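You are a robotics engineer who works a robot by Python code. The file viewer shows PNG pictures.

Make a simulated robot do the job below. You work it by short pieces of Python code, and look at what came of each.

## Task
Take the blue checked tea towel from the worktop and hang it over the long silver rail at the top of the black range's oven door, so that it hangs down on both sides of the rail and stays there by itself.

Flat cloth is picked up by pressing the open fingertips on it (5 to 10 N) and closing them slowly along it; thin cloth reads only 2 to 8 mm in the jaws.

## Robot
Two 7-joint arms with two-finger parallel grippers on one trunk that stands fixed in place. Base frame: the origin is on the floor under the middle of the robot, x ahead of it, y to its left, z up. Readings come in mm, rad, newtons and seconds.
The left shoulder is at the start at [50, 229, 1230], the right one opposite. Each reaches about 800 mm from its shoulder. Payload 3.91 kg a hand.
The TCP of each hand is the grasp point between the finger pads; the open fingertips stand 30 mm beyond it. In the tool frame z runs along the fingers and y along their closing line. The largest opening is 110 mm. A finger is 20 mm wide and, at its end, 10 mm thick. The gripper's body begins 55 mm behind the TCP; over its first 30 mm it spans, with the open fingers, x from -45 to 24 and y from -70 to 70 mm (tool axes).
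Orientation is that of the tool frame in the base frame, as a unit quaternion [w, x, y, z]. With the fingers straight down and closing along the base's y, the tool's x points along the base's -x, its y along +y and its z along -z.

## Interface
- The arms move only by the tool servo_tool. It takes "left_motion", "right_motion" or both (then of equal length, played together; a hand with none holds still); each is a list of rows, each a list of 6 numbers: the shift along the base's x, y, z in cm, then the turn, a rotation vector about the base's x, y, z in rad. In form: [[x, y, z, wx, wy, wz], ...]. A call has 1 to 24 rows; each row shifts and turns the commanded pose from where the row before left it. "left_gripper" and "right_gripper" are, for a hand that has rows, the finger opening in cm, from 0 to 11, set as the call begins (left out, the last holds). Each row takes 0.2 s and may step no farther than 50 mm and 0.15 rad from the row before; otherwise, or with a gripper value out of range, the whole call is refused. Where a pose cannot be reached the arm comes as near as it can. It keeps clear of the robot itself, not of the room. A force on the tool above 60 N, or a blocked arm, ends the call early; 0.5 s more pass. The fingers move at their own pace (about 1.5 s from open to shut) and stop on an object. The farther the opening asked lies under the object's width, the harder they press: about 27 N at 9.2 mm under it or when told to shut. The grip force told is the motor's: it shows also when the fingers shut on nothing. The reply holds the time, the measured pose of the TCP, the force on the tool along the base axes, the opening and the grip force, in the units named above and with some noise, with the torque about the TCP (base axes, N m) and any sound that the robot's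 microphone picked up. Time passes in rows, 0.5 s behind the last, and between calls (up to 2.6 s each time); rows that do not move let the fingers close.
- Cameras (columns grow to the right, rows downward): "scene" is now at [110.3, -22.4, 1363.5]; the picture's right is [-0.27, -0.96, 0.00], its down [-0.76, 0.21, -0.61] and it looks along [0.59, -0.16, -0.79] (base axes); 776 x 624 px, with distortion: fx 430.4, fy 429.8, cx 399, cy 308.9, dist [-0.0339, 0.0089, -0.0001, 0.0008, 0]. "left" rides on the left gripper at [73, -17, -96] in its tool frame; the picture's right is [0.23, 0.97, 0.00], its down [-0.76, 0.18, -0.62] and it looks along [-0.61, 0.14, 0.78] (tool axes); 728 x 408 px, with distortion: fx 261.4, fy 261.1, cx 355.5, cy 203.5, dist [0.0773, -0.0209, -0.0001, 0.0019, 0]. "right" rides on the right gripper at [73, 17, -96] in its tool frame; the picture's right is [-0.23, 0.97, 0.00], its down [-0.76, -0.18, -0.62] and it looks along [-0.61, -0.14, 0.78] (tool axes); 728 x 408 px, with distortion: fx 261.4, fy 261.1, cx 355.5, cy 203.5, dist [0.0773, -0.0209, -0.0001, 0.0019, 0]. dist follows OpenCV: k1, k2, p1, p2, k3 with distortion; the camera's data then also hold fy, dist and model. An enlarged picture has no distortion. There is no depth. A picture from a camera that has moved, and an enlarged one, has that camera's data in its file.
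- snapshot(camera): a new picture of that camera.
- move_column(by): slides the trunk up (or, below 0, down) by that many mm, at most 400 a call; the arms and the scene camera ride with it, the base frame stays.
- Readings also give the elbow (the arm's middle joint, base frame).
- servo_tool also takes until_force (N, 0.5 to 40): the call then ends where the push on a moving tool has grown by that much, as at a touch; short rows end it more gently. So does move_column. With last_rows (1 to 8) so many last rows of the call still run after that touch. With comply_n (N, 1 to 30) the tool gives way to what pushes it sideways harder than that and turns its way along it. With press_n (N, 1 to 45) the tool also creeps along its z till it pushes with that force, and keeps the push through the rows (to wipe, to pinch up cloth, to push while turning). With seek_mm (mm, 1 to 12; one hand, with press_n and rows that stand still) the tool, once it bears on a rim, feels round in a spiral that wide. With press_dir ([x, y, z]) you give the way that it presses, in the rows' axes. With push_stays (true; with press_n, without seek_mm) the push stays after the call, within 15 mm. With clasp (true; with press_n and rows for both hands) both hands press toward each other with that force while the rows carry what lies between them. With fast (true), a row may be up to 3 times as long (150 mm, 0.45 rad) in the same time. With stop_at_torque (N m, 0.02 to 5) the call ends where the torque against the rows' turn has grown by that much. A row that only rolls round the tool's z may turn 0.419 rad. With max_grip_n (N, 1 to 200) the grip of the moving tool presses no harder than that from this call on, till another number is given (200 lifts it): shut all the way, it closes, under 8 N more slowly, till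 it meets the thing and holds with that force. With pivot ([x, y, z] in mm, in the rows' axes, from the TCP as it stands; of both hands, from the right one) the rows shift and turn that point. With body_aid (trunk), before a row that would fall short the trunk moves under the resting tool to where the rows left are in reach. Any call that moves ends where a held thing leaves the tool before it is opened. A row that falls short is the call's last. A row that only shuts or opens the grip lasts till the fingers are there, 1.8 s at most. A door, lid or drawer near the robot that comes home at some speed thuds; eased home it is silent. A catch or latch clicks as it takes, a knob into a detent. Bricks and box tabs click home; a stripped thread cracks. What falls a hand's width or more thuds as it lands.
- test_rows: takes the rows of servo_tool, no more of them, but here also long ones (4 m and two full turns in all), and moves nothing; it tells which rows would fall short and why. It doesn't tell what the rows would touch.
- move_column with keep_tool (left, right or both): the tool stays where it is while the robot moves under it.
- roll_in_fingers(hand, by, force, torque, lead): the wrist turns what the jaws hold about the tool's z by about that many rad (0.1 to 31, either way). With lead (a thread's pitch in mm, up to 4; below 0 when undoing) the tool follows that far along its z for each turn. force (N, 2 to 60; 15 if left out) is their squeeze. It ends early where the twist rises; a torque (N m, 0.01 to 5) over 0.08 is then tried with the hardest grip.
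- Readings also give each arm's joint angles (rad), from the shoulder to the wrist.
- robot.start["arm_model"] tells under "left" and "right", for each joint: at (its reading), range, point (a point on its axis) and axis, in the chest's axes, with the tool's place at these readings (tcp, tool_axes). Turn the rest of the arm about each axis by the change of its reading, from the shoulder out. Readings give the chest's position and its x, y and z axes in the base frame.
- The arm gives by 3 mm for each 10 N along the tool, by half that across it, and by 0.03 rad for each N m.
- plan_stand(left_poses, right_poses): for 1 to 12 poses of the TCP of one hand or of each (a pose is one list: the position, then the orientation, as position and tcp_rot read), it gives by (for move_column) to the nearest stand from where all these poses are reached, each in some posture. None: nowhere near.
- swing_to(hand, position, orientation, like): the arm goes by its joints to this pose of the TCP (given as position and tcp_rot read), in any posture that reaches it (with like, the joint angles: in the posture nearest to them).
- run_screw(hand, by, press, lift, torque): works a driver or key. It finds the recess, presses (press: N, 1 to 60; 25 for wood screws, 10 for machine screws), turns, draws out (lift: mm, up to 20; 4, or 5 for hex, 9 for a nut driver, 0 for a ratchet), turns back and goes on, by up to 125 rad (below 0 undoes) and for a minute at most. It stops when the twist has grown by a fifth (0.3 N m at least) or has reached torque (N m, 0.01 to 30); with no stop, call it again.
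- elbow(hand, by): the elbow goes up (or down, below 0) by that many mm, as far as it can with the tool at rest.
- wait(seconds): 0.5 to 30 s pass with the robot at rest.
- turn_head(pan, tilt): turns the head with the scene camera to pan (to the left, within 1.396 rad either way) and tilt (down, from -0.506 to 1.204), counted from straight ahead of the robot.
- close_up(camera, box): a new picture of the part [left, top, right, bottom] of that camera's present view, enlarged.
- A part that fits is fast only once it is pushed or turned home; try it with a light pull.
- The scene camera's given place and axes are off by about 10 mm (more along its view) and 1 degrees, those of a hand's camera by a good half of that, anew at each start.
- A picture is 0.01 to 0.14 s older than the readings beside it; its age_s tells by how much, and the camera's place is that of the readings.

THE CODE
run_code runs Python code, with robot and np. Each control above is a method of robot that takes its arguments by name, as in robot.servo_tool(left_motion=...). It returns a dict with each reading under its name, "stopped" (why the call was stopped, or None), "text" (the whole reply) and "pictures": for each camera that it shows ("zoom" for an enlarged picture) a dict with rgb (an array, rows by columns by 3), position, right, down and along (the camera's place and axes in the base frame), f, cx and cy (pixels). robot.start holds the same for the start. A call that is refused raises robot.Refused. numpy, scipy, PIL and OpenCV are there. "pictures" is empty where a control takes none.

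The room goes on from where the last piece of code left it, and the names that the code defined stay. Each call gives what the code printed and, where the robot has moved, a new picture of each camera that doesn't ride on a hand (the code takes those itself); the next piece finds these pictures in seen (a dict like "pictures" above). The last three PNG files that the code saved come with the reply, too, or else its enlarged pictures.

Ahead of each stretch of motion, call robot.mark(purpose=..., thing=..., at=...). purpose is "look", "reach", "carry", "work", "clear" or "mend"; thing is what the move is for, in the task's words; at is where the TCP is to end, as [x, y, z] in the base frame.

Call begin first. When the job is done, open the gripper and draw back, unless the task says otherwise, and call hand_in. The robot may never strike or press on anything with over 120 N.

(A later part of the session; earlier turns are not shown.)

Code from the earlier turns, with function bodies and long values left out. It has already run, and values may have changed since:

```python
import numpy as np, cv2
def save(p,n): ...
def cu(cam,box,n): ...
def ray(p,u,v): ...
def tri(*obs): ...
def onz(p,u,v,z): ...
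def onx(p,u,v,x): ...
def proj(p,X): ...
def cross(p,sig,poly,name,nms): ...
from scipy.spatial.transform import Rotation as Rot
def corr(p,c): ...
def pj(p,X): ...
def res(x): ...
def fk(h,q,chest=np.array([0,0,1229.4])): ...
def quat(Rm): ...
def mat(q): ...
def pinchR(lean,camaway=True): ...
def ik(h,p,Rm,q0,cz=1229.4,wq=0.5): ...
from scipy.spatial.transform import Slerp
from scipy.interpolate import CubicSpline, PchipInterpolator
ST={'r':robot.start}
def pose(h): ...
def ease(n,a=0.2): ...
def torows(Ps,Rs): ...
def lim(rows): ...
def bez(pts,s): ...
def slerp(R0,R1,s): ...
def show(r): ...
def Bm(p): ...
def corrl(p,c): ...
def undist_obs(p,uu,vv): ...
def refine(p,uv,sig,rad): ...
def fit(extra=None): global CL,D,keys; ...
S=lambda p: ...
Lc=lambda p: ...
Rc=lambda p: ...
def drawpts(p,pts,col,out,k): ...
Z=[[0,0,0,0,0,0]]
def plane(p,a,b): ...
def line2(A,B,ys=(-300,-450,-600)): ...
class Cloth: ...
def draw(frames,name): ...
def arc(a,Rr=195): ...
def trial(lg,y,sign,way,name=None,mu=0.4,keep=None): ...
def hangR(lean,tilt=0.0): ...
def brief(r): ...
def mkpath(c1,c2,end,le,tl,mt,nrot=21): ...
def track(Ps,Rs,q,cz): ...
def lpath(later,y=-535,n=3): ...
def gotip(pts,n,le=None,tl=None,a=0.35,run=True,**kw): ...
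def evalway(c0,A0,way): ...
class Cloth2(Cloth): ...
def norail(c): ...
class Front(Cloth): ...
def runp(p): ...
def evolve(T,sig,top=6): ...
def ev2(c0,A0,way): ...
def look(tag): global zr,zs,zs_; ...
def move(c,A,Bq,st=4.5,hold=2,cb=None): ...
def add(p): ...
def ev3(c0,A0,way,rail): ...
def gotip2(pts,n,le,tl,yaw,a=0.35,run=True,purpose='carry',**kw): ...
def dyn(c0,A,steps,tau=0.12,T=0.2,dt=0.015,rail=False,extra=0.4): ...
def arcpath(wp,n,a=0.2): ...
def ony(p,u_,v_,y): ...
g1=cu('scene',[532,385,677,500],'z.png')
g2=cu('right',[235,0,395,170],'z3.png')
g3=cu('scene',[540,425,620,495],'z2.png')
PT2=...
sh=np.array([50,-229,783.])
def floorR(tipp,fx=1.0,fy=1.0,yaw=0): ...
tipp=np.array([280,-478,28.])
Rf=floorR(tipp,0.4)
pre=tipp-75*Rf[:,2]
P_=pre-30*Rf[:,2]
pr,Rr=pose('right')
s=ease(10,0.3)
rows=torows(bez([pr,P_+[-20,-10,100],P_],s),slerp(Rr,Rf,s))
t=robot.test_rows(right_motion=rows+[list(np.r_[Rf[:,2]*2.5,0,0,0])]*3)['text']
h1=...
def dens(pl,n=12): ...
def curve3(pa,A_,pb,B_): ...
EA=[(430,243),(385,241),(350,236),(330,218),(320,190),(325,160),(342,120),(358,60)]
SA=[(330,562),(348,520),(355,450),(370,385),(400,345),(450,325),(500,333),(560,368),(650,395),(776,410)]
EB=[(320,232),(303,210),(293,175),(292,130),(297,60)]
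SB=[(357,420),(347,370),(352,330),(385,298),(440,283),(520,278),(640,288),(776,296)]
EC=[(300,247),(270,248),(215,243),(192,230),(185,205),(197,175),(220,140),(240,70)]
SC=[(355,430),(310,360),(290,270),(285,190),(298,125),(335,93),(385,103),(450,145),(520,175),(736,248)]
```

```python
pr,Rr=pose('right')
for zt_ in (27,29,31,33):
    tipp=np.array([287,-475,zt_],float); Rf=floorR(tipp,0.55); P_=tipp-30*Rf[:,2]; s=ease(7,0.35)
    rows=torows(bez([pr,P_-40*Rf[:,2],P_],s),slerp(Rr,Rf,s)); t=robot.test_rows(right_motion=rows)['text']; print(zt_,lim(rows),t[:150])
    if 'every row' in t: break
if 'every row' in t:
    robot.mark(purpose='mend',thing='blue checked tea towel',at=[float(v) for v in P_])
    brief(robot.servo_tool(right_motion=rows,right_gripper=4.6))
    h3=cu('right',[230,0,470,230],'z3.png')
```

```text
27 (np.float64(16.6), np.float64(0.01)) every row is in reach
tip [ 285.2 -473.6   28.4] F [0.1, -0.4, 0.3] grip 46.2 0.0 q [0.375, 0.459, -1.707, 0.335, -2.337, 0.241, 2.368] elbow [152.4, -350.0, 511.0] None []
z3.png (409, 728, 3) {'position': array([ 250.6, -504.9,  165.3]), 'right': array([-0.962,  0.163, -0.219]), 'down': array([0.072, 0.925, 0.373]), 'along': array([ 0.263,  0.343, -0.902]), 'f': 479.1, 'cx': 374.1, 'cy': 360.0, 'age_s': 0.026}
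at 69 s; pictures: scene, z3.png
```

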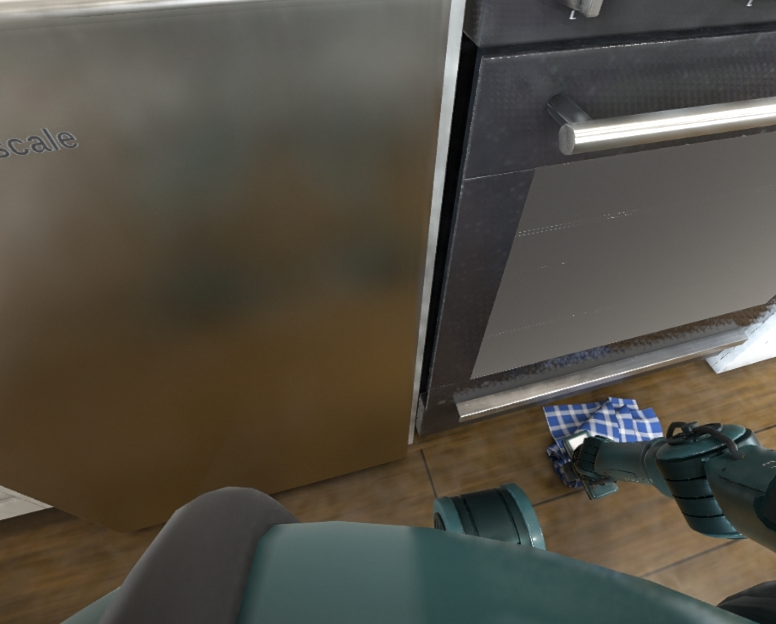

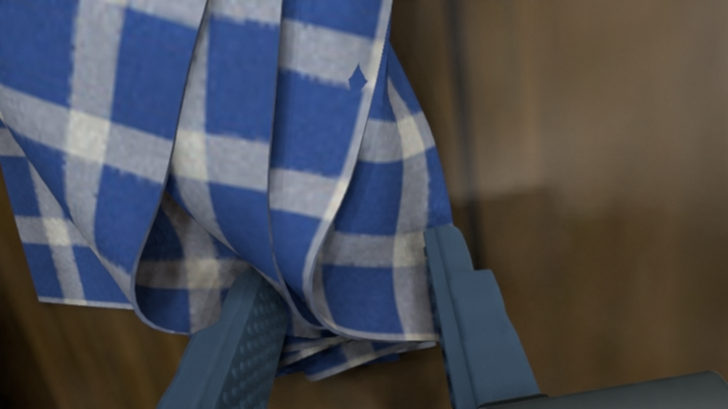

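```python
brief(robot.servo_tool(right_motion=Z*3,right_gripper=0))
h4=cu('right',[230,0,470,230],'z3.png')
pr,Rr=pose('right'); s=ease(10,0.3)
Rup=hangR(np.radians(10),np.radians(3))
rows=torows(bez([pr,pr+[-10,10,100],[250,-470,330]],s),slerp(Rr,Rup,s)); t=robot.test_rows(right_motion=rows)['text']; print(lim(rows),t)
if 'every row' in t and ST['r']['right_gripper_width']>0.3:
    robot.mark(purpose='mend',thing='blue checked tea towel',at=[250,-470,330])
    brief(robot.servo_tool(right_motion=rows))
    pr13=robot.snapshot(camera='right')['pictures']['right']; save(pr13,'r1.png'); h5=cu('scene',[520,340,740,520],'z.png')
```

```text
tip [ 285.8 -474.3   28.4] F [0.4, -0.6, 0.3] grip 4.0 8.5 q [0.374, 0.459, -1.707, 0.332, -2.328, 0.239, 2.358] elbow [152.4, -350.0, 511.0] None []
z3.png (409, 728, 3) {'position': array([ 248.3, -507.2,  164.6]), 'right': array([-0.962,  0.164, -0.218]), 'down': array([0.073, 0.924, 0.374]), 'along': array([ 0.263,  0.344, -0.901]), 'f': 479.1, 'cx': 374.1, 'cy': 360.0, 'age_s': 0.025}
(np.float64(43.9), np.float64(0.026)) every row is in reach
tip [ 251.1 -477.   303.3] F [0.7, -0.8, 0.0] grip 3.5 7.7 q [0.654, 1.511, -1.599, 1.913, -2.313, 0.803, 2.379] elbow [72.9, -537.0, 748.7] None []
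z.png (628, 776, 3) {'position': array([110.3, -22.5, 913.2]), 'right': array([-0.267, -0.964,  0.   ]), 'down': array([-0.762,  0.211, -0.612]), 'along': array([ 0.59 , -0.163, -0.791]), 'f': 1462.3, 'cx': -410.1, 'cy': -106.2, 'age_s': 0.024}
at 78 s; pictures: scene, z3.png, r1.png, z.png
```

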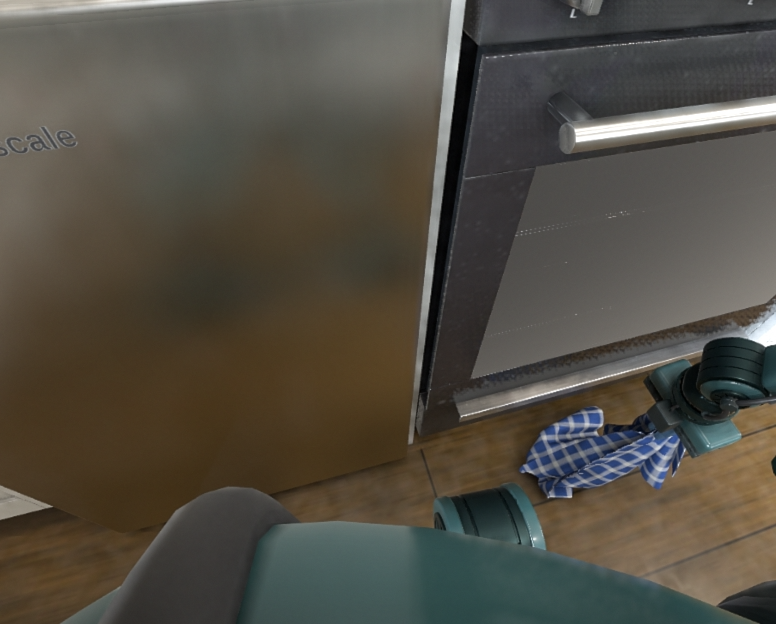

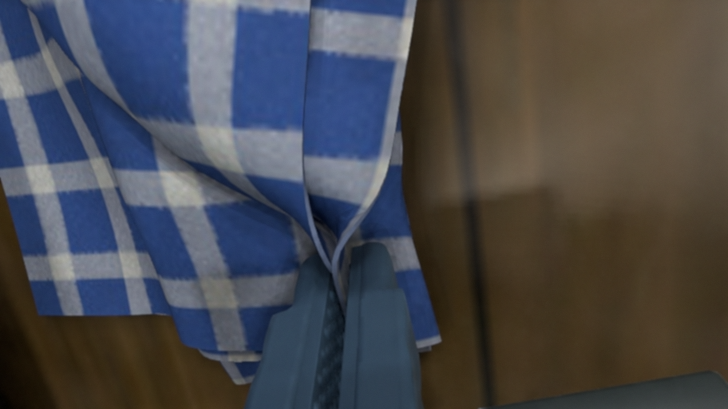

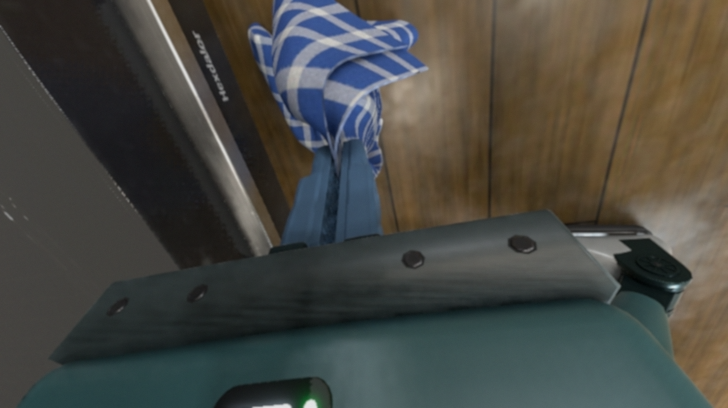

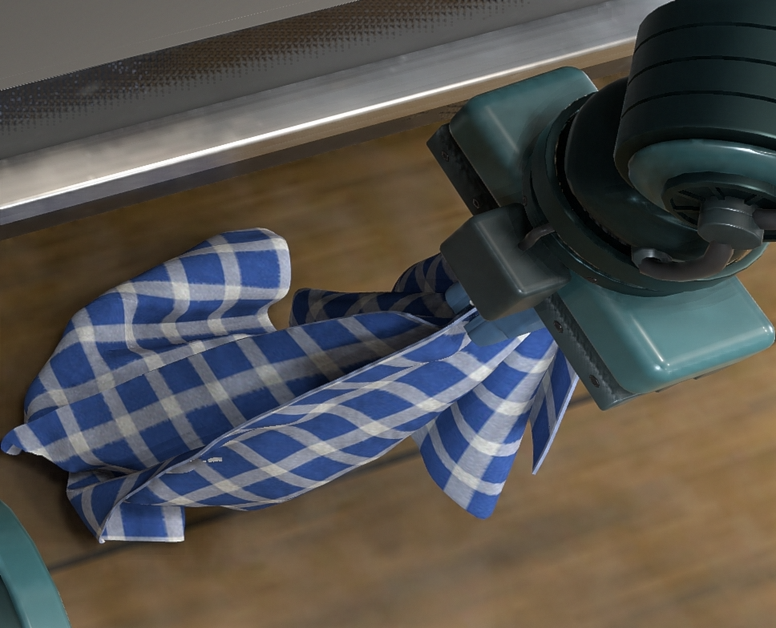

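```python
robot.mark(purpose='mend',thing='blue checked tea towel',at=[251,-472,830])
brief(robot.move_column(by=400)); 
brief(robot.move_column(by=98)); print(ST['r']['trunk travel left (down, up)'],ST['r']['chest position'])
pr14=robot.snapshot(camera='right')['pictures']['right']; save(pr14,'r1.png'); h6=cu('scene',[520,370,740,550],'z.png')
```

```text
tip [ 251.3 -477.5  701.3] F [-0.4, -0.8, -1.1] grip 3.5 7.5 q [0.709, 1.506, -1.658, 1.909, -2.314, 0.801, 2.384] elbow [75.6, -538.1, 1150.4] None []
tip [ 253.3 -476.5  799.1] F [-0.2, -0.3, -0.2] grip 3.5 7.5 q [0.787, 1.513, -1.735, 1.916, -2.311, 0.799, 2.386] elbow [72.3, -535.5, 1248.6] None []
[-498.0, 5.0] [0.1, 0.1, 1276.6]
z.png (628, 776, 3) {'position': array([ 110.3,  -22.5, 1409.7]), 'right': array([-0.267, -0.964,  0.   ]), 'down': array([-0.762,  0.211, -0.612]), 'along': array([ 0.59 , -0.163, -0.791]), 'f': 1454.8, 'cx': -406.8, 'cy': -207.6, 'age_s': 0.019}
at 88 s; pictures: scene, r1.png, z.png
```

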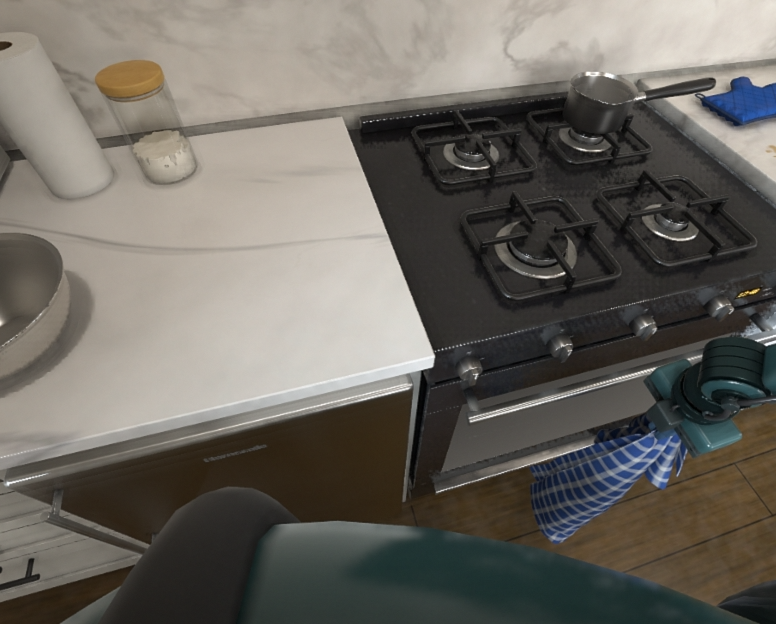

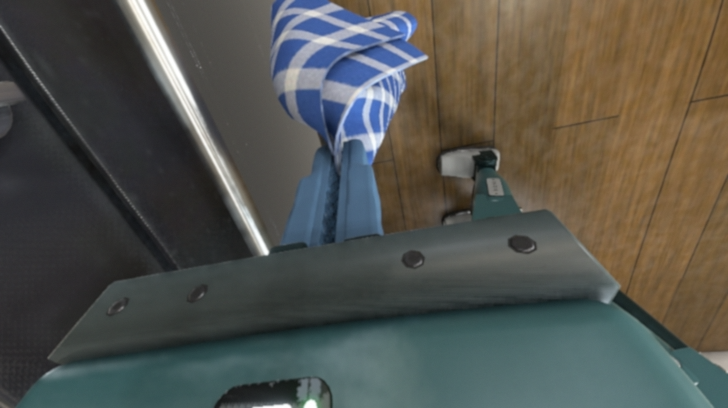

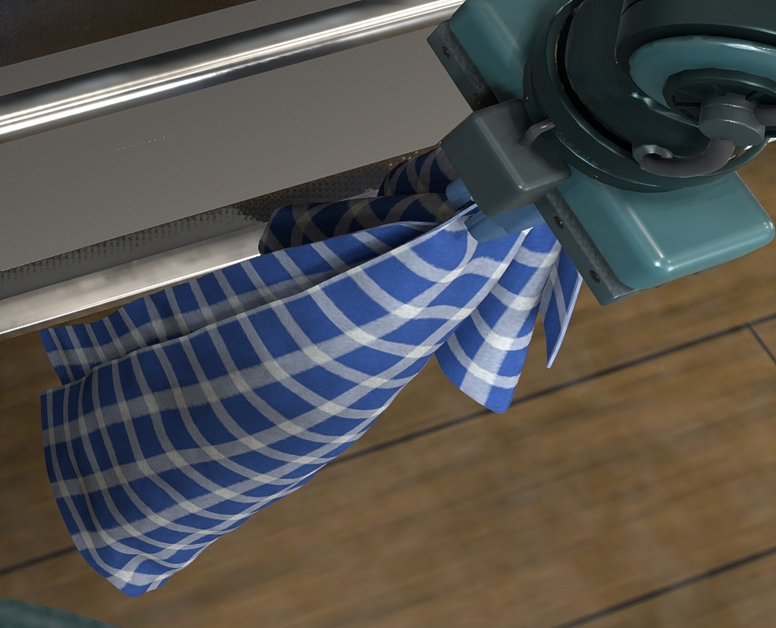

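```python
for uv in [(40,330),(42,395),(50,480),(90,560),(130,597)]: print(uv,[onz(S(h6),*uv,z_).tolist() for z_ in (330,280)])
def ori(le,tl,yw): return Rot.from_rotvec([0,0,np.radians(yw)]).as_matrix()@hangR(np.radians(le),np.radians(tl))
def mv(pts,Rend,n,a=0.3,run=True,purpose='mend',nrot=None,**kw):
    pr,Rr=pose('right'); t0_=pr+30*Rr[:,2]; s=ease(n,a); sr=s if nrot is None else np.r_[ease(nrot,a),np.ones(n-nrot)]
    tips=bez([t0_]+pts,s); Rs=slerp(Rr,Rend,sr); Pr=tips-30*Rs[:,:,2]; rows=torows(Pr,Rs); t=robot.test_rows(right_motion=rows)['text']; print(lim(rows),t[:220])
    if run and 'every row' in t:
        robot.mark(purpose=purpose,thing='blue checked tea towel',at=[float(v) for v in Pr[-1]])
        brief(robot.servo_tool(right_motion=rows,**kw)); return True
    return 'every row' in t
for le,tl in ((0,30),(-15,35),(-25,40),(-10,50)):
    print(le,tl); mv([[250,-420,1050],[290,-280,1280],[330,-120,1330]],ori(le,tl,0),22,run=False)
    R_=ori(le,tl,0); print(ik('right',np.array([330,-120,1330])-30*R_[:,2],R_,np.array([2,1.2,-1.6,2.1,-1.5,1.6,1.6]),1277))
```

```text
(40, 330) [[357.2, -452.2, 330.0], [368.0, -471.9, 280.0]]
(42, 395) [[315.4, -433.0, 330.0], [324.3, -451.8, 280.0]]
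(50, 480) [[263.0, -412.9, 330.0], [269.4, -430.8, 280.0]]
(90, 560) [[210.8, -416.2, 330.0], [214.8, -434.3, 280.0]]
(130, 597) [[183.9, -431.3, 330.0], [186.7, -450.1, 280.0]]
0 30
(np.float64(48.0), np.float64(0.032)) right hand would fall short: row 9, 10, 11, 12, 13, 14, 15, 16, 17, 18, 19, 20, 21 (row 9: joint 4 at its end (1 is at the shoulder); short by 44.0 mm and 0.035 rad; another posture of the arm reaches the last pose; with
(array([ 2.676,  0.704, -1.726,  2.185, -1.08 ,  1.511,  3.002]), np.float64(0.005235699828581129))
-15 35
(np.float64(47.8), np.float64(0.046)) right hand would fall short: row 9, 10, 11, 12, 13, 14, 15, 16, 17, 18, 19, 20, 21 (row 9: joint 4 at its end (1 is at the shoulder); short by 22.0 mm and 0.017 rad; another posture of the arm reaches the last pose; with
(array([ 2.383,  0.932, -1.406,  2.316, -1.219,  1.466,  2.99 ]), np.float64(0.002852763673498011))
-25 40
(np.float64(47.6), np.float64(0.057)) right hand would fall short: row 10, 11, 12, 13, 14, 15, 16, 17, 18, 19, 20, 22 (row 10: joint 4 at its end (1 is at the shoulder); short by 47.0 mm and 0.052 rad; another posture of the arm reaches the last pose; with b
(array([ 2.298,  1.094, -1.345,  2.408, -1.269,  1.304,  2.896]), np.float64(0.0028539659850206176))
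-10 50
(np.float64(47.6), np.float64(0.057)) right hand would fall short: row 8, 9, 10, 11, 12, 13, 14, 15, 16, 17, 18, 19, 20, 21 (row 8: joint 4 at its end (1 is at the shoulder); short by 11.0 mm and 0.017 rad; another posture of the arm reaches the last pose; w
(array([ 2.967,  0.883, -1.955,  2.458, -1.281,  1.153,  3.002]), np.float64(11.901629186506112))
at 88 s; pictures: scene
```

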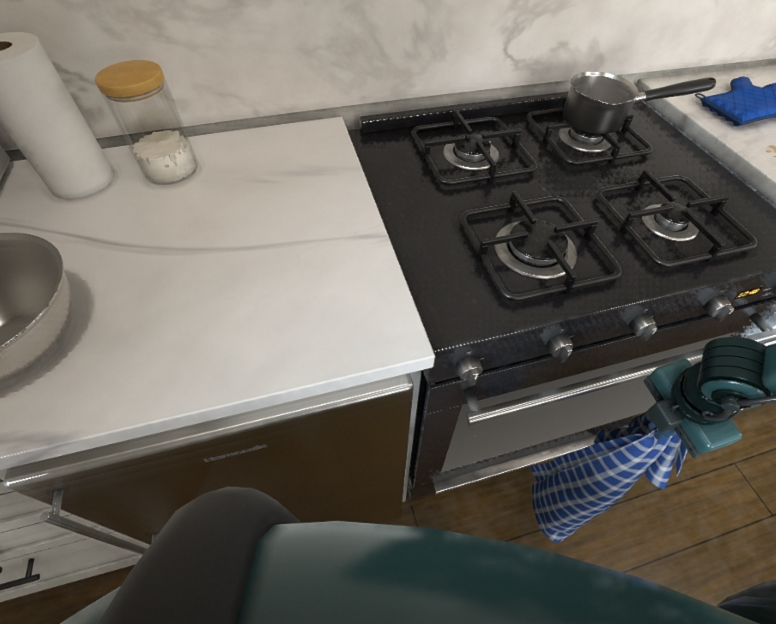

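```python
def path(wp,n,a=0.2):
    pr,Rr=pose('right'); t0_=pr+30*Rr[:,2]
    Pw=np.array([t0_]+[w_[:3] for w_ in wp],float); Rw=[Rr]+[ori(*w_[3:]) for w_ in wp]
    d=np.r_[0,np.cumsum(np.linalg.norm(np.diff(Pw,axis=0),axis=1))]; s=np.minimum(ease(n,a)*d[-1],d[-1])
    tips=PchipInterpolator(d,Pw)(s); Rs=Slerp(d,Rot.from_matrix(Rw))(s).as_matrix(); Pr=tips-30*Rs[:,:,2]
    return tips,Pr,Rs,torows(Pr,Rs)
q_=np.array(ST['r']['right_joint angles'])
for wp in ([(245,-500,1050,0,18,5),(245,-520,1300,0,45,10),(300,-480,1470,0,55,15),(440,-300,1495,0,55,20),(540,-150,1490,0,50,20)],
           [(245,-500,1050,-8,20,8),(245,-500,1300,-12,48,15),(300,-460,1470,-12,58,20),(440,-290,1495,-10,58,20),(540,-150,1490,-10,55,20)],
           [(245,-520,1050,0,25,5),(245,-560,1300,0,55,5),(300,-520,1470,0,65,10),(440,-320,1495,0,62,15),(540,-150,1490,0,55,20)]):
    tips,Pr,Rs,rows=path(wp,24); print(lim(rows),robot.test_rows(right_motion=rows)['text'][:220])
    o=track(Pr,Rs,q_,1277); print(o[::4].round(2))
```

```text
(np.float64(66.7), np.float64(0.109)) every row is in reach
[[ 0.79  1.5  -1.73  1.91 -2.31  0.8   2.38  0.  ]
 [ 0.85  1.82 -1.63  2.13 -2.1   0.75  2.11  0.  ]
 [ 1.18  2.36 -1.29  2.21 -1.22  0.98  1.28  0.  ]
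 [ 1.31  2.36 -0.77  1.89 -0.79  1.33  1.13  0.  ]
 [ 0.73  2.29 -0.13  1.69 -0.6   1.2   1.31  0.  ]
 [ 0.05  2.57  0.42  1.62 -0.55  0.88  1.62  0.  ]
 [-0.4   2.57  1.01  1.44 -1.    1.08  1.98  0.  ]]
(np.float64(65.8), np.float64(0.116)) every row is in reach
[[ 0.79  1.5  -1.73  1.91 -2.31  0.8   2.38  0.  ]
 [ 0.84  1.83 -1.63  2.08 -1.98  0.69  1.97  0.  ]
 [ 1.24  2.31 -1.36  2.09 -1.03  1.08  1.04  0.  ]
 [ 1.37  2.27 -0.86  1.78 -0.62  1.46  0.97  0.  ]
 [ 0.75  2.16 -0.13  1.61 -0.46  1.31  1.17  0.  ]
 [ 0.07  2.53  0.33  1.63 -0.27  0.82  1.35  0.  ]
 [-0.26  2.57  0.72  1.49 -0.6   0.83  1.67  0.  ]]
(np.float64(67.6), np.float64(0.122)) every row is in reach
[[ 0.79  1.5  -1.73  1.91 -2.31  0.8   2.38  0.  ]
 [ 0.83  1.86 -1.64  2.12 -2.12  0.67  2.11  0.  ]
 [ 1.25  2.43 -1.39  2.15 -1.13  0.87  1.1   0.  ]
 [ 1.37  2.4  -0.87  1.83 -0.74  1.17  1.05  0.  ]
 [ 0.84  2.3  -0.26  1.77 -0.63  1.    1.32  0.  ]
 [ 0.12  2.57  0.35  1.72 -0.59  0.72  1.68  0.  ]
 [-0.3   2.57  0.86  1.53 -0.97  0.91  1.99  0.  ]]
at 88 s; pictures: scene
```

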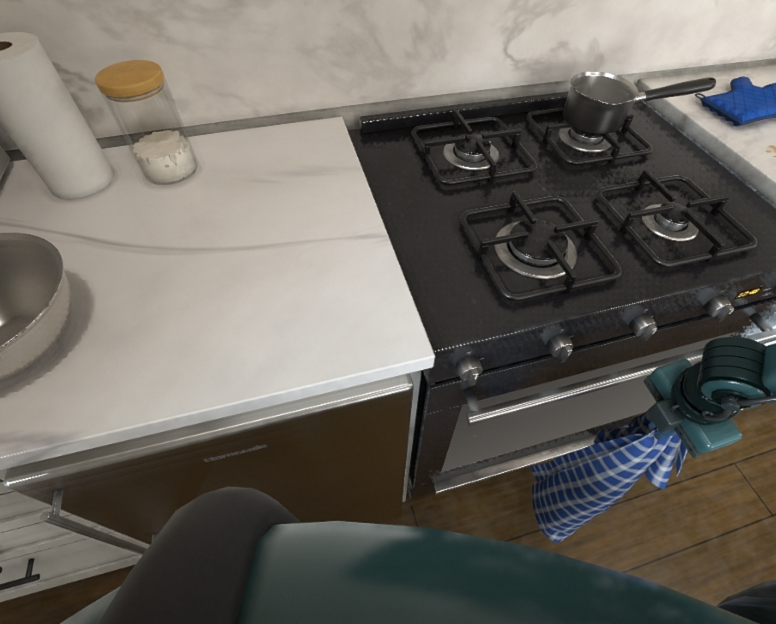

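```python
robot.mark(purpose='look',thing='space above the range and worktop',at=[float(v) for v in pose('right')[0]])
r=robot.turn_head(pan=-0.35,tilt=0.3); ST['r']=r
```

```text
at 90 s; pictures: scene
```

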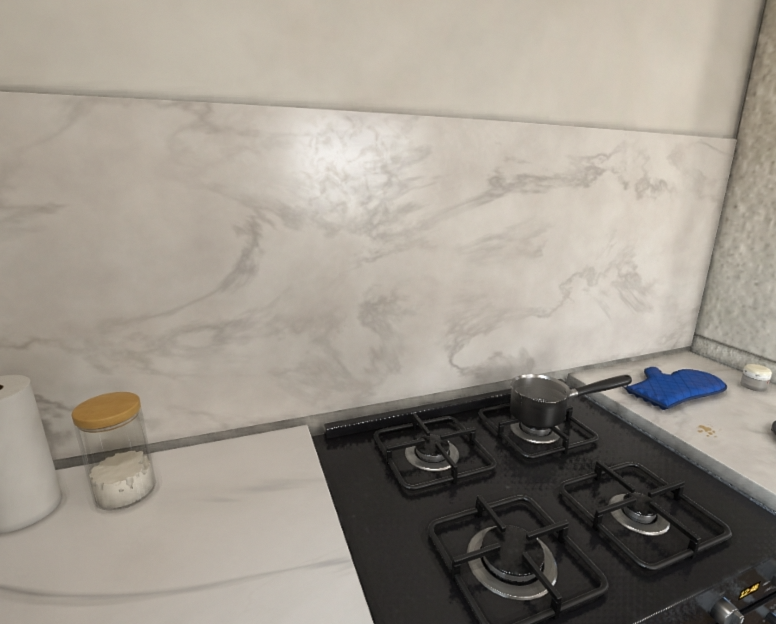

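```python
r=robot.turn_head(pan=-0.45,tilt=0.85); ST['r']=r
wp=[(243,-500,1050,-5,18,6),(245,-480,1300,-8,45,12),(300,-400,1480,-8,55,18)]
tips,Pr,Rs,rows=path(wp,22,0.22); t=robot.test_rows(right_motion=rows)['text']; print(lim(rows),t[:220])
if 'every row' in t:
    robot.mark(purpose='mend',thing='blue checked tea towel',at=[float(v) for v in Pr[-1]])
    brief(robot.servo_tool(right_motion=rows))
    pr15=robot.snapshot(camera='right')['pictures']['right']; save(pr15,'r1.png')
```

```text
(np.float64(41.3), np.float64(0.081)) every row is in reach
tip [ 299.3 -400.  1482.2] F [0.3, -0.2, -1.0] grip 3.5 7.7 q [0.915, 2.19, -0.134, 1.724, -0.56, 1.381, 1.347] elbow [-79.9, -484.0, 1399.6] None []
at 96 s; pictures: scene, r1.png
```

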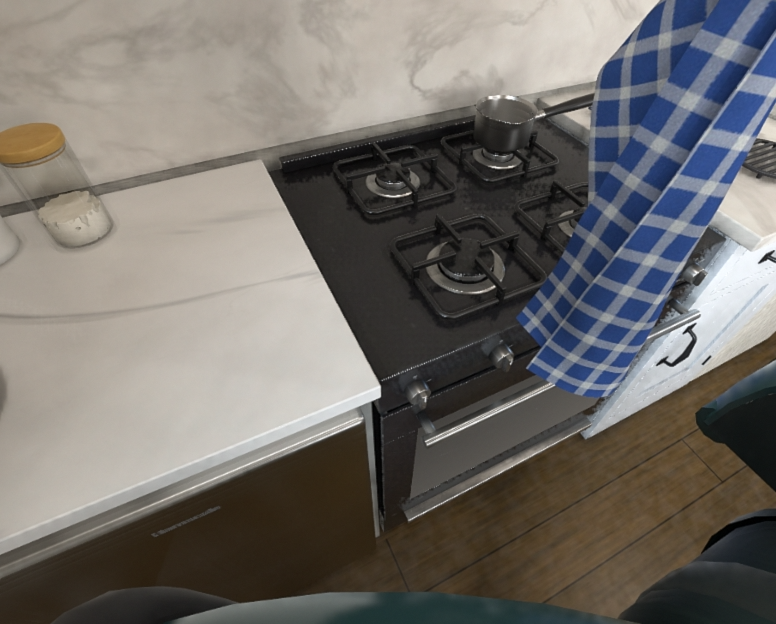

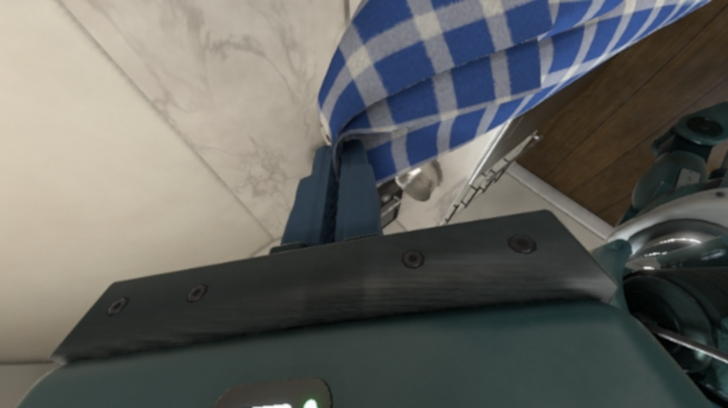

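```python
sc=seen['scene']
for uv in [(518,318),(528,368),(570,392),(610,396)]: print(uv,[onz(S(sc),*uv,z_).tolist() for z_ in (1000,970)])
q_=np.array(ST['r']['right_joint angles'])
for yw in (18,0):
    wp=[(430,-260,1490,-8,55,yw),(535,-140,1480,-8,52,yw),(535,-90,1370,-10,45,yw),(525,20,1200,-15,35,yw),(510,130,1050,-20,25,yw),(500,190,975,-25,20,yw)]
    tips,Pr,Rs,rows=path(wp,24); print(lim(rows),robot.test_rows(right_motion=rows)['text'][:220])
    o=track(Pr,Rs,q_,1277); print(o[::4].round(2))
```

```text
(518, 318) [[366.7, -340.7, 1000.0], [384.4, -362.1, 970.0]]
(528, 368) [[300.3, -305.9, 1000.0], [313.2, -324.8, 970.0]]
(570, 392) [[254.4, -328.7, 1000.0], [264.0, -349.2, 970.0]]
(610, 396) [[231.1, -365.5, 1000.0], [239.0, -388.7, 970.0]]
(np.float64(59.2), np.float64(0.052)) right hand would fall short: row 15, 16, 17, 18, 19, 20, 21, 22, 23, 24 (row 15: joint 1, 2 at its end (1 is at the shoulder); short by 26.0 mm and 0.017 rad; another posture of the arm reaches the last pose; with body_a
[[  0.92   2.19  -0.14   1.72  -0.56   1.38   1.35   0.  ]
 [  0.63   2.26   0.06   1.78  -0.52   1.16   1.43   0.  ]
 [ -0.04   2.57   0.51   1.61  -0.49   0.83   1.62   0.  ]
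 [ -0.51   2.57   0.93   1.71  -1.01   0.8    2.13   0.  ]
 [ -1.15   2.57   1.35   1.86  -1.6    0.83   2.55  29.26]
 [ -1.15   2.57   1.01   2.    -1.65   0.37   2.67 155.73]
 [ -1.15   2.57   0.93   2.04  -1.61   0.26   2.66 221.4 ]]
(np.float64(59.2), np.float64(0.083)) right hand would fall short: row 13, 14, 15, 16, 17, 18, 19, 20, 21, 22, 23, 24 (row 13: joint 2 at its end (1 is at the shoulder); short by 12.0 mm and 0.017 rad; another posture of the arm reaches the last pose; with b
[[  0.92   2.19  -0.14   1.72  -0.56   1.38   1.35   0.  ]
 [  0.66   2.34   0.03   1.84  -0.56   1.09   1.56   0.  ]
 [ -0.09   2.57   0.7    1.67  -0.97   0.94   2.26   0.  ]
 [ -0.71   2.57   1.26   1.74  -1.47   1.14   2.7    0.  ]
 [ -1.15   2.57   1.37   1.95  -1.8    0.95   2.98  47.44]
 [ -1.15   2.57   1.03   2.02  -1.76   0.43   3.   163.  ]
 [ -1.15   2.57   0.94   2.05  -1.73   0.3    3.   224.57]]
at 102 s; pictures: scene
```

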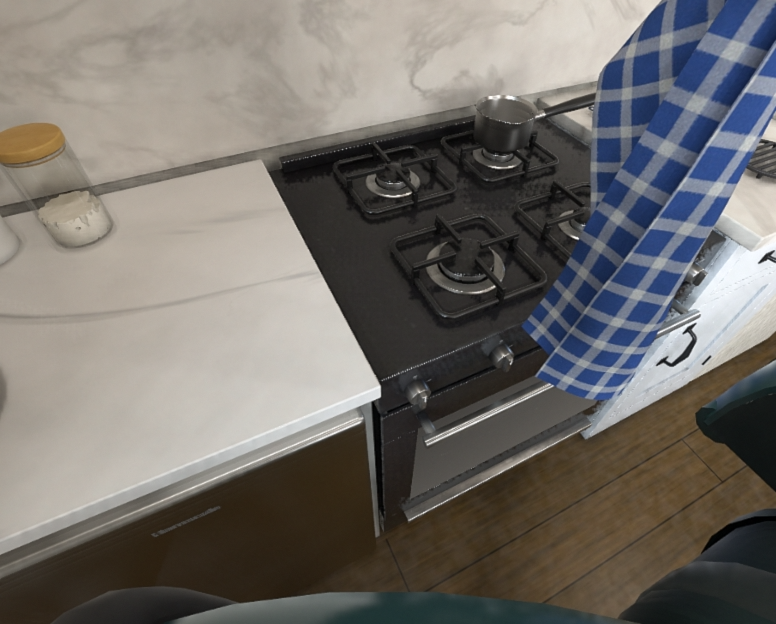

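```python
Rt=ori(-8,50,15); Pt=np.array([535,-140,1485.])-30*Rt[:,2]
for q0 in ([2.3,0.7,-1.3,1.5,-1.2,1.2,2.0],[1.9,0.7,-0.8,1.5,-1.0,1.2,2.0],[1.6,0.5,-0.5,1.5,-0.6,1.4,1.8],[2.6,0.7,-1.7,1.5,-1.4,1.0,2.2]):
    q,e=ik('right',Pt,Rt,np.array(q0),1277); print(q.round(2),round(e,2))
    T=[]
    for t in np.linspace(0,1,7):
        P_,R_,pts=fk('right',q_+(q-q_)*t,np.array([0,0,1277.])); T.append(((P_+30*R_[:,2]).round().tolist(),round(np.degrees(Rot.from_matrix(R_@Rt.T).magnitude()))))
    print('  ',T)
```

```text
[ 2.33  0.68 -1.49  1.46 -1.39  1.36  2.15] 0.0
   [([299.0, -400.0, 1482.0], 6), ([333.0, -439.0, 1450.0], 16), ([391.0, -429.0, 1423.0], 25), ([452.0, -377.0, 1416.0], 28), ([499.0, -297.0, 1429.0], 24), ([526.0, -213.0, 1453.0], 15), ([535.0, -140.0, 1485.0], 0)]
[ 2.13  0.65 -1.19  1.46 -1.57  1.52  2.16] 0.0
   [([299.0, -400.0, 1482.0], 6), ([332.0, -438.0, 1450.0], 14), ([387.0, -433.0, 1422.0], 21), ([448.0, -388.0, 1413.0], 23), ([498.0, -315.0, 1424.0], 20), ([527.0, -227.0, 1450.0], 13), ([535.0, -140.0, 1485.0], 0)]
[ 2.03  0.6  -1.02  1.46 -1.67  1.62  2.16] 0.0
   [([299.0, -400.0, 1482.0], 6), ([332.0, -437.0, 1449.0], 12), ([386.0, -434.0, 1421.0], 18), ([446.0, -392.0, 1411.0], 21), ([498.0, -321.0, 1421.0], 18), ([528.0, -233.0, 1448.0], 11), ([535.0, -140.0, 1485.0], 0)]
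[ 2.5   0.67 -1.75  1.46 -1.23  1.23  2.11] 0.0
   [([299.0, -400.0, 1482.0], 6), ([335.0, -439.0, 1449.0], 18), ([396.0, -423.0, 1424.0], 28), ([457.0, -361.0, 1420.0], 31), ([501.0, -276.0, 1434.0], 28), ([525.0, -195.0, 1455.0], 17), ([535.0, -140.0, 1485.0], 0)]
at 102 s; pictures: none, as the robot has not moved
```

```python
for tipE,tl in (([520,-130,1560],58),([480,-120,1580],60),([500,-100,1600],62),([450,-130,1560],60)):
    Rt=ori(-8,tl,15); Pt=np.array(tipE,float)-30*Rt[:,2]
    q,e=ik('right',Pt,Rt,np.array([2.3,0.7,-1.3,1.5,-1.2,1.2,2.0]),1277); print(tipE,q.round(2),round(e,2))
    T=[]
    for t in np.linspace(0,1,7)[1:]:
        P_,R_,pts=fk('right',q_+(q-q_)*t,np.array([0,0,1277.])); T.append(((P_+30*R_[:,2]).round().tolist(),round(np.degrees(Rot.from_matrix(R_@Rt.T).magnitude()))))
    print('  ',T)
```

```text
[520, -130, 1560] [ 2.42  0.62 -1.45  1.36 -1.41  1.36  2.13] 0.0
   [([332.0, -442.0, 1458.0], 14), ([391.0, -435.0, 1441.0], 24), ([453.0, -382.0, 1447.0], 27), ([500.0, -300.0, 1474.0], 25), ([521.0, -210.0, 1514.0], 15), ([520.0, -130.0, 1560.0], 0)]
[480, -120, 1580] [ 2.49  0.64 -1.43  1.44 -1.4   1.39  2.21] 0.0
   [([328.0, -438.0, 1460.0], 14), ([381.0, -427.0, 1448.0], 23), ([437.0, -373.0, 1459.0], 27), ([476.0, -290.0, 1492.0], 24), ([489.0, -200.0, 1534.0], 15), ([480.0, -120.0, 1580.0], 0)]
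[500, -100, 1600] [ 2.49  0.54 -1.44  1.32 -1.42  1.35  2.18] 0.0
   [([333.0, -443.0, 1462.0], 14), ([393.0, -433.0, 1451.0], 25), ([456.0, -375.0, 1466.0], 29), ([498.0, -285.0, 1502.0], 26), ([512.0, -187.0, 1549.0], 16), ([500.0, -100.0, 1600.0], 0)]
[450, -130, 1560] [ 2.5   0.73 -1.4   1.61 -1.39  1.41  2.29] 0.0
   [([323.0, -431.0, 1457.0], 13), ([369.0, -418.0, 1444.0], 22), ([417.0, -365.0, 1454.0], 25), ([449.0, -288.0, 1483.0], 23), ([459.0, -205.0, 1521.0], 14), ([450.0, -130.0, 1560.0], 0)]
at 102 s; pictures: none, as the robot has not moved
```

```python
Rt=ori(-8,58,15); Pt=np.array([490,-130,1565.])-30*Rt[:,2]
q,e=ik('right',Pt,Rt,np.array([2.3,0.7,-1.3,1.5,-1.2,1.2,2.0]),1277); print(q,e)
robot.mark(purpose='mend',thing='blue checked tea towel',at=[float(v) for v in Pt])
brief(robot.swing_to(hand='right',position=[float(v) for v in Pt],orientation=quat(Rt),like=[float(v) for v in q]))
print(ST['r']['t'])
```

```text
[ 2.464  0.656 -1.434  1.437 -1.389  1.397  2.185] 0.0005969693369798627
Traceback (most recent call last):
  File "code87", line 5, in <module>
    brief(robot.swing_to(hand='right',position=[float(v) for v in Pt],orientation=quat(Rt),like=[float(v) for v in q]))
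          ~~~~~~~~~~~~~~^^^^^^^^^^^^^^^^^^^^^^^^^^^^^^^^^^^^^^^^^^^^^^^^^^^^^^^^^^^^^^^^^^^^^^^^^^^^^^^^^^^^^^^^^^^^^^
Refused: it found no way there; nothing moved
at 103 s; pictures: scene
```

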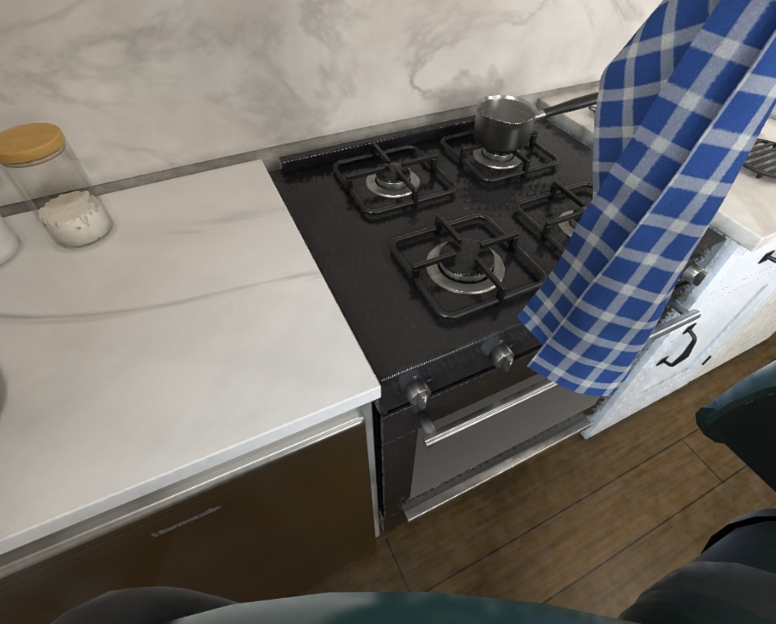

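```python
def swinginfo(tipE,o,q0):
    Rt=ori(*o); Pt=np.array(tipE,float)-30*Rt[:,2]; q,e=ik('right',Pt,Rt,np.array(q0),1277); P0_,R0_=pose('right'); T=[];dev=[];off=[]
    for t in np.linspace(0,1,13):
        P_,R_,pts=fk('right',q_+(q-q_)*t,np.array([0,0,1277.])); T.append(P_); dev.append(np.degrees(Rot.from_matrix(R_@slerp(R0_,Rt,[t])[0].T).magnitude()))
        dl=(Pt-P0_)/np.linalg.norm(Pt-P0_); off.append(np.linalg.norm(np.cross(P_-P0_,dl)))
    T=np.array(T); print(tipE,o,q.round(2),round(e,1),'sink',round(min(P0_[2],Pt[2])-T[:,2].min()),'at',T[T[:,2].argmin()].round(),'off',round(max(off)),'dev',round(max(dev)),'elbow',pts[3].round()); return Pt,Rt,q
CAND=[swinginfo(*a) for a in (([490,-130,1565],(-8,58,15),[1.6,0.5,-0.5,1.5,-0.6,1.4,1.8]),([500,-150,1540],(-8,60,15),[1.4,0.5,-0.3,1.5,-1.6,1.4,1.8]),([480,-250,1540],(-8,60,15),[1.6,0.8,-0.7,1.5,-1.2,1.4,1.8]),([440,-350,1530],(-8,58,18),[1.8,1.1,-0.9,1.5,-1.0,1.4,1.8]),([380,-400,1520],(-8,56,18),[1.8,1.3,-0.9,1.5,-1.0,1.4,1.6]),([480,-130,1480],(-8,55,15),[1.8,0.6,-0.9,1.5,-1.4,1.4,2.0]))]
```

```text
[490, -130, 1565] (-8, 58, 15) [ 2.19  0.57 -0.99  1.44 -1.67  1.65  2.2 ] 0.0 sink 46 at [ 386. -433. 1454.] off 125 dev 20 elbow [ 264. -382. 1442.]
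[500, -150, 1540] (-8, 60, 15) [ 1.89  0.49 -0.59  1.55 -1.96  1.84  2.13] 0.0 sink 56 at [ 384. -431. 1443.] off 126 dev 12 elbow [ 310. -364. 1381.]
[480, -250, 1540] (-8, 60, 15) [ 2.03  0.85 -0.81  1.56 -1.63  1.68  2.01] 0.0 sink 45 at [ 354. -448. 1455.] off 100 dev 13 elbow [ 236. -453. 1384.]
[440, -350, 1530] (-8, 58, 18) [ 2.14  1.11 -0.93  1.48 -1.39  1.7   1.75] 0.0 sink 36 at [ 340. -466. 1463.] off 86 dev 12 elbow [ 172. -499. 1370.]
[380, -400, 1520] (-8, 56, 18) [ 2.18  1.24 -0.88  1.49 -1.31  1.85  1.7 ] 0.0 sink 32 at [ 305. -474. 1467.] off 75 dev 11 elbow [ 137. -517. 1354.]
[480, -130, 1480] (-8, 55, 15) [ 2.02  0.7  -0.97  1.75 -1.67  1.61  2.34] 0.0 sink 73 at [ 402. -384. 1424.] off 116 dev 18 elbow [ 268. -416. 1395.]
at 103 s; pictures: none, as the robot has not moved
```

```python
for i in (2,3,4):
    Pt,Rt,q=CAND[i]
    try:
        robot.mark(purpose='mend',thing='blue checked tea towel',at=[float(v) for v in Pt])
        brief(robot.swing_to(hand='right',position=[float(v) for v in Pt],orientation=quat(Rt),like=[float(v) for v in q])); print('done',i,ST['r']['t']); break
    except robot.Refused as ex: print(i,ex)
```

```text
2 it found no way there; nothing moved
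3 it found no way there; nothing moved
4 it found no way there; nothing moved
at 103 s; pictures: scene
```

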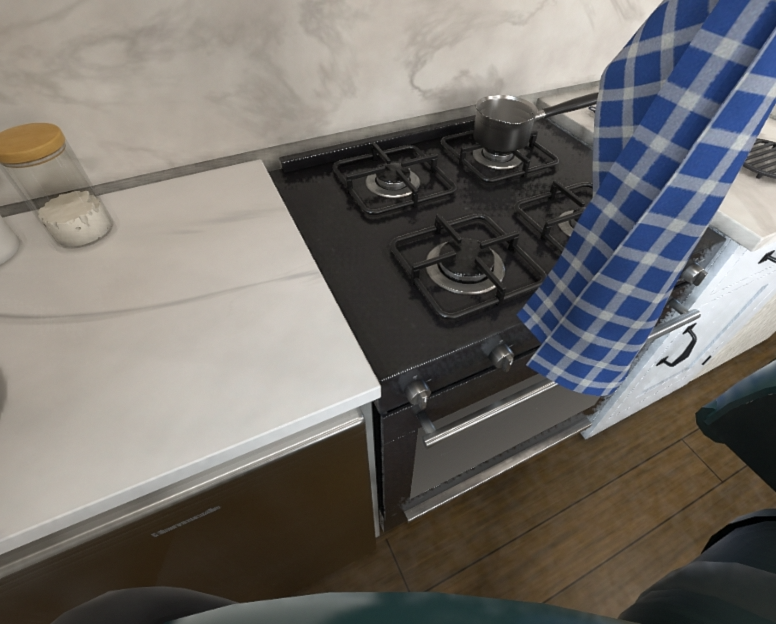

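```python
lay=[(535,-90,1370,-10,45,15),(525,20,1200,-15,35,15),(510,130,1050,-20,25,15),(500,185,975,-25,20,15)]
def rowsfrom(wps,sub=2):
    pr,Rr=pose('right'); Ps=[pr+30*Rr[:,2]]; Rs=[Rr]
    for w_ in wps:
        A_,RA=Ps[-1],Rs[-1]; RB=ori(*w_[3:])
        for t in np.arange(1,sub+1)/sub: Ps.append(A_*(1-t)+np.array(w_[:3])*t); Rs.append(slerp(RA,RB,[t])[0])
    Rs=np.array(Rs); return np.array(Ps)-30*Rs[:,:,2],Rs
for pre in ([(380,-520,1470,-8,75,18),(480,-400,1480,-8,72,15)],[(420,-600,1480,0,75,10),(520,-420,1485,-5,70,15)],[(450,-480,1480,-8,85,18),(520,-320,1485,-8,80,15)],[(430,-650,1480,10,70,0),(560,-450,1485,0,65,10)],[(330,-450,1440,-8,80,18),(480,-330,1480,-8,80,15)],[(520,-520,1480,0,70,15),(600,-350,1485,-5,65,15)]):
    Ps,Rs=rowsfrom(pre+[(535,-140,1480,-8,58,15)]+lay,3); print(pre,robot.test_rows(right_motion=torows(Ps,Rs))['text'][:160])
    o=track(Ps,Rs,q_,1277); print(o[[3,6,9],:3].round(2).tolist())
```

```text
[(380, -520, 1470, -8, 75, 18), (480, -400, 1480, -8, 72, 15)] every row is in reach
[[1.1, 1.91, -0.45], [0.37, 2.06, 0.08], [-0.22, 2.57, 0.74]]
[(420, -600, 1480, 0, 75, 10), (520, -420, 1485, -5, 70, 15)] every row is in reach
[[0.78, 1.9, -0.22], [0.13, 2.13, 0.22], [-0.22, 2.57, 0.74]]
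[(450, -480, 1480, -8, 85, 18), (520, -320, 1485, -8, 80, 15)] every row is in reach
[[1.0, 1.77, -0.39], [0.18, 2.19, 0.18], [-0.22, 2.57, 0.74]]
[(430, -650, 1480, 10, 70, 0), (560, -450, 1485, 0, 65, 10)] right hand would fall short: row 14, 15, 16, 17, 18, 19, 20, 21 (row 14: joint 1, 2 at its end (1 is at the shoulder); short by 16.0 mm and 0.017 rad; another p
[[0.57, 2.09, -0.23], [-0.06, 2.26, 0.28], [-0.22, 2.57, 0.74]]
[(330, -450, 1440, -8, 80, 18), (480, -330, 1480, -8, 80, 15)] every row is in reach
[[1.48, 2.15, -0.83], [0.42, 2.14, 0.02], [-0.22, 2.57, 0.74]]
[(520, -520, 1480, 0, 70, 15), (600, -350, 1485, -5, 65, 15)] right hand would fall short: row 14, 15, 16, 17, 18, 19, 20, 21 (row 14: joint 1, 2 at its end (1 is at the shoulder); short by 12.0 mm and 0.017 rad; another p
[[0.08, 2.07, 0.2], [-0.24, 2.4, 0.38], [-0.22, 2.57, 0.74]]
at 103 s; pictures: scene
```

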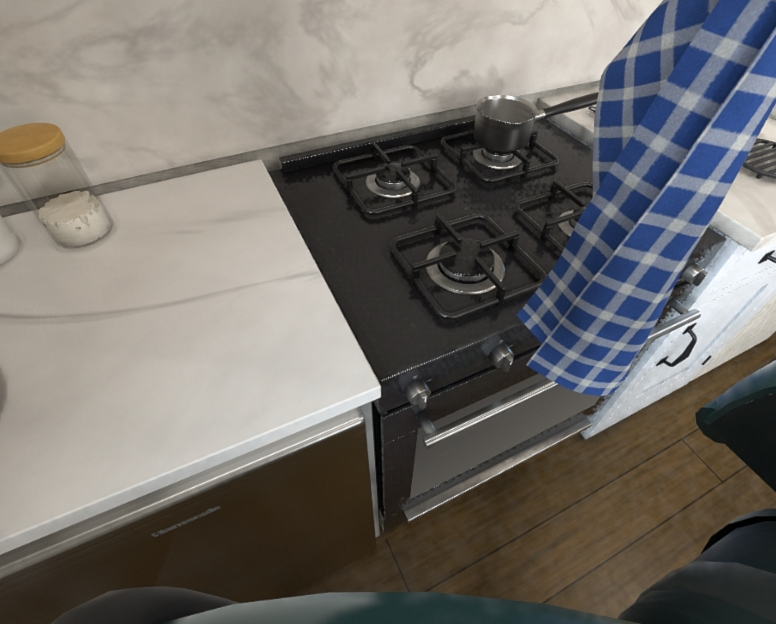

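```python
ok=False
for pre in ([(400,-450,1482,-8,82,18),(500,-320,1490,-8,78,15)],[(420,-480,1482,-8,85,18),(515,-330,1490,-8,80,15)],[(380,-510,1478,-8,76,18),(480,-400,1488,-8,72,15)]):
    tips,Pr,Rs,rows=path(pre+[(535,-135,1485,-8,58,15)],20,0.25)
    Rl_=[ori(*w_[3:]) for w_ in lay]; extra=torows(np.array([Pr[-1]]+[np.array(w_[:3])-30*R_[:,2] for w_,R_ in zip(lay,Rl_)]),[Rs[-1]]+Rl_)
    t=robot.test_rows(right_motion=rows+extra)['text']; print(lim(rows),t[:160])
    if 'every row' in t and lim(rows)[0]<50 and lim(rows)[1]<0.15: ok=True; break
if ok:
    robot.mark(purpose='mend',thing='blue checked tea towel',at=[float(v) for v in Pr[-1]])
    brief(robot.servo_tool(right_motion=rows)); print(ST['r']['t'])
```

```text
(np.float64(37.4), np.float64(0.13)) every row is in reach
tip [ 536.1 -134.1 1484.4] F [-1.0, 0.1, -0.7] grip 3.5 7.5 q [-0.278, 2.539, 0.838, 1.618, -0.96, 0.784, 2.054] elbow [133.9, -392.0, 1530.0] None []
107.3
at 108 s; pictures: scene
```

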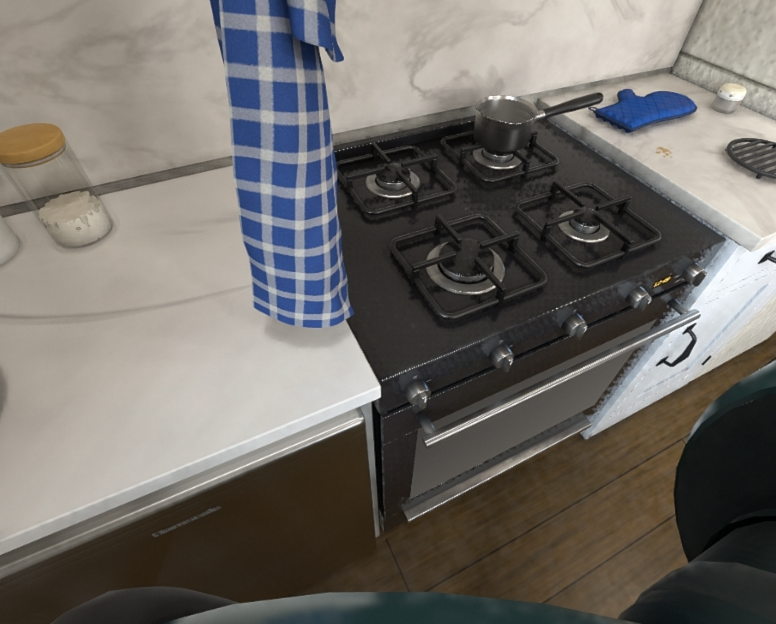

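```python
sc=seen['scene']; k1=cu('scene',[220,200,390,350],'z.png')
for uv in [(254,308),(285,323),(320,328),(345,320),(353,314)]: print(uv,[onz(S(sc),*uv,z_).tolist() for z_ in (985,955)])
q_=np.array(ST['r']['right_joint angles'])
for wp in (lay,[(535,-90,1370,-15,45,15),(525,10,1200,-30,35,15),(510,100,1050,-40,25,15),(500,150,975,-45,20,15)],[(560,-90,1370,-10,50,20),(560,10,1200,-20,45,30),(540,100,1050,-25,35,35),(520,160,975,-25,30,40)]):
    tips,Pr,Rs,rows=path(wp,20,0.25); print(lim(rows),robot.test_rows(right_motion=rows)['text'][:260])
```

```text
z.png (628, 776, 3) {'position': array([ 108.8,  -38.3, 1416.5]), 'right': array([-0.434, -0.901,  0.   ]), 'down': array([-0.677,  0.326, -0.66 ]), 'along': array([ 0.595, -0.287, -0.751]), 'f': 1787.5, 'cx': 781.7, 'cy': 456.4, 'age_s': 0.02}
(254, 308) [[539.2, -45.7, 985.0], [568.5, -45.6, 955.0]]
(285, 323) [[496.9, -75.4, 985.0], [523.2, -77.5, 955.0]]
(320, 328) [[470.1, -113.2, 985.0], [494.5, -117.9, 955.0]]
(345, 320) [[468.9, -146.7, 985.0], [493.2, -153.7, 955.0]]
(353, 314) [[474.0, -159.8, 985.0], [498.7, -167.8, 955.0]]
(np.float64(40.1), np.float64(0.069)) right hand would fall short: row 9, 10, 11, 12, 13, 14, 15, 16, 17, 18, 19 (row 9: joint 1, 2 at its end (1 is at the shoulder); short by 10.0 mm and 0.017 rad; another posture of the arm reaches the last pose; with body_aid the robot looks for a place from wh
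(np.float64(38.9), np.float64(0.075)) right hand would fall short: row 11, 12, 13, 14, 15, 16, 17, 18, 19 (row 11: joint 1, 2 at its end (1 is at the shoulder); short by 5.0 mm and 0.0 rad; another posture of the arm reaches the last pose; with body_aid the robot looks for a place from which the r
(np.float64(39.4), np.float64(0.068)) right hand would fall short: row 11, 12, 13, 14, 15, 16, 17, 18, 19 (row 11: joint 1, 2 at its end (1 is at the shoulder); short by 28.0 mm and 0.035 rad; another posture of the arm reaches the last pose; with body_aid the robot looks for a place from which th
at 113 s; pictures: scene, z.png
```

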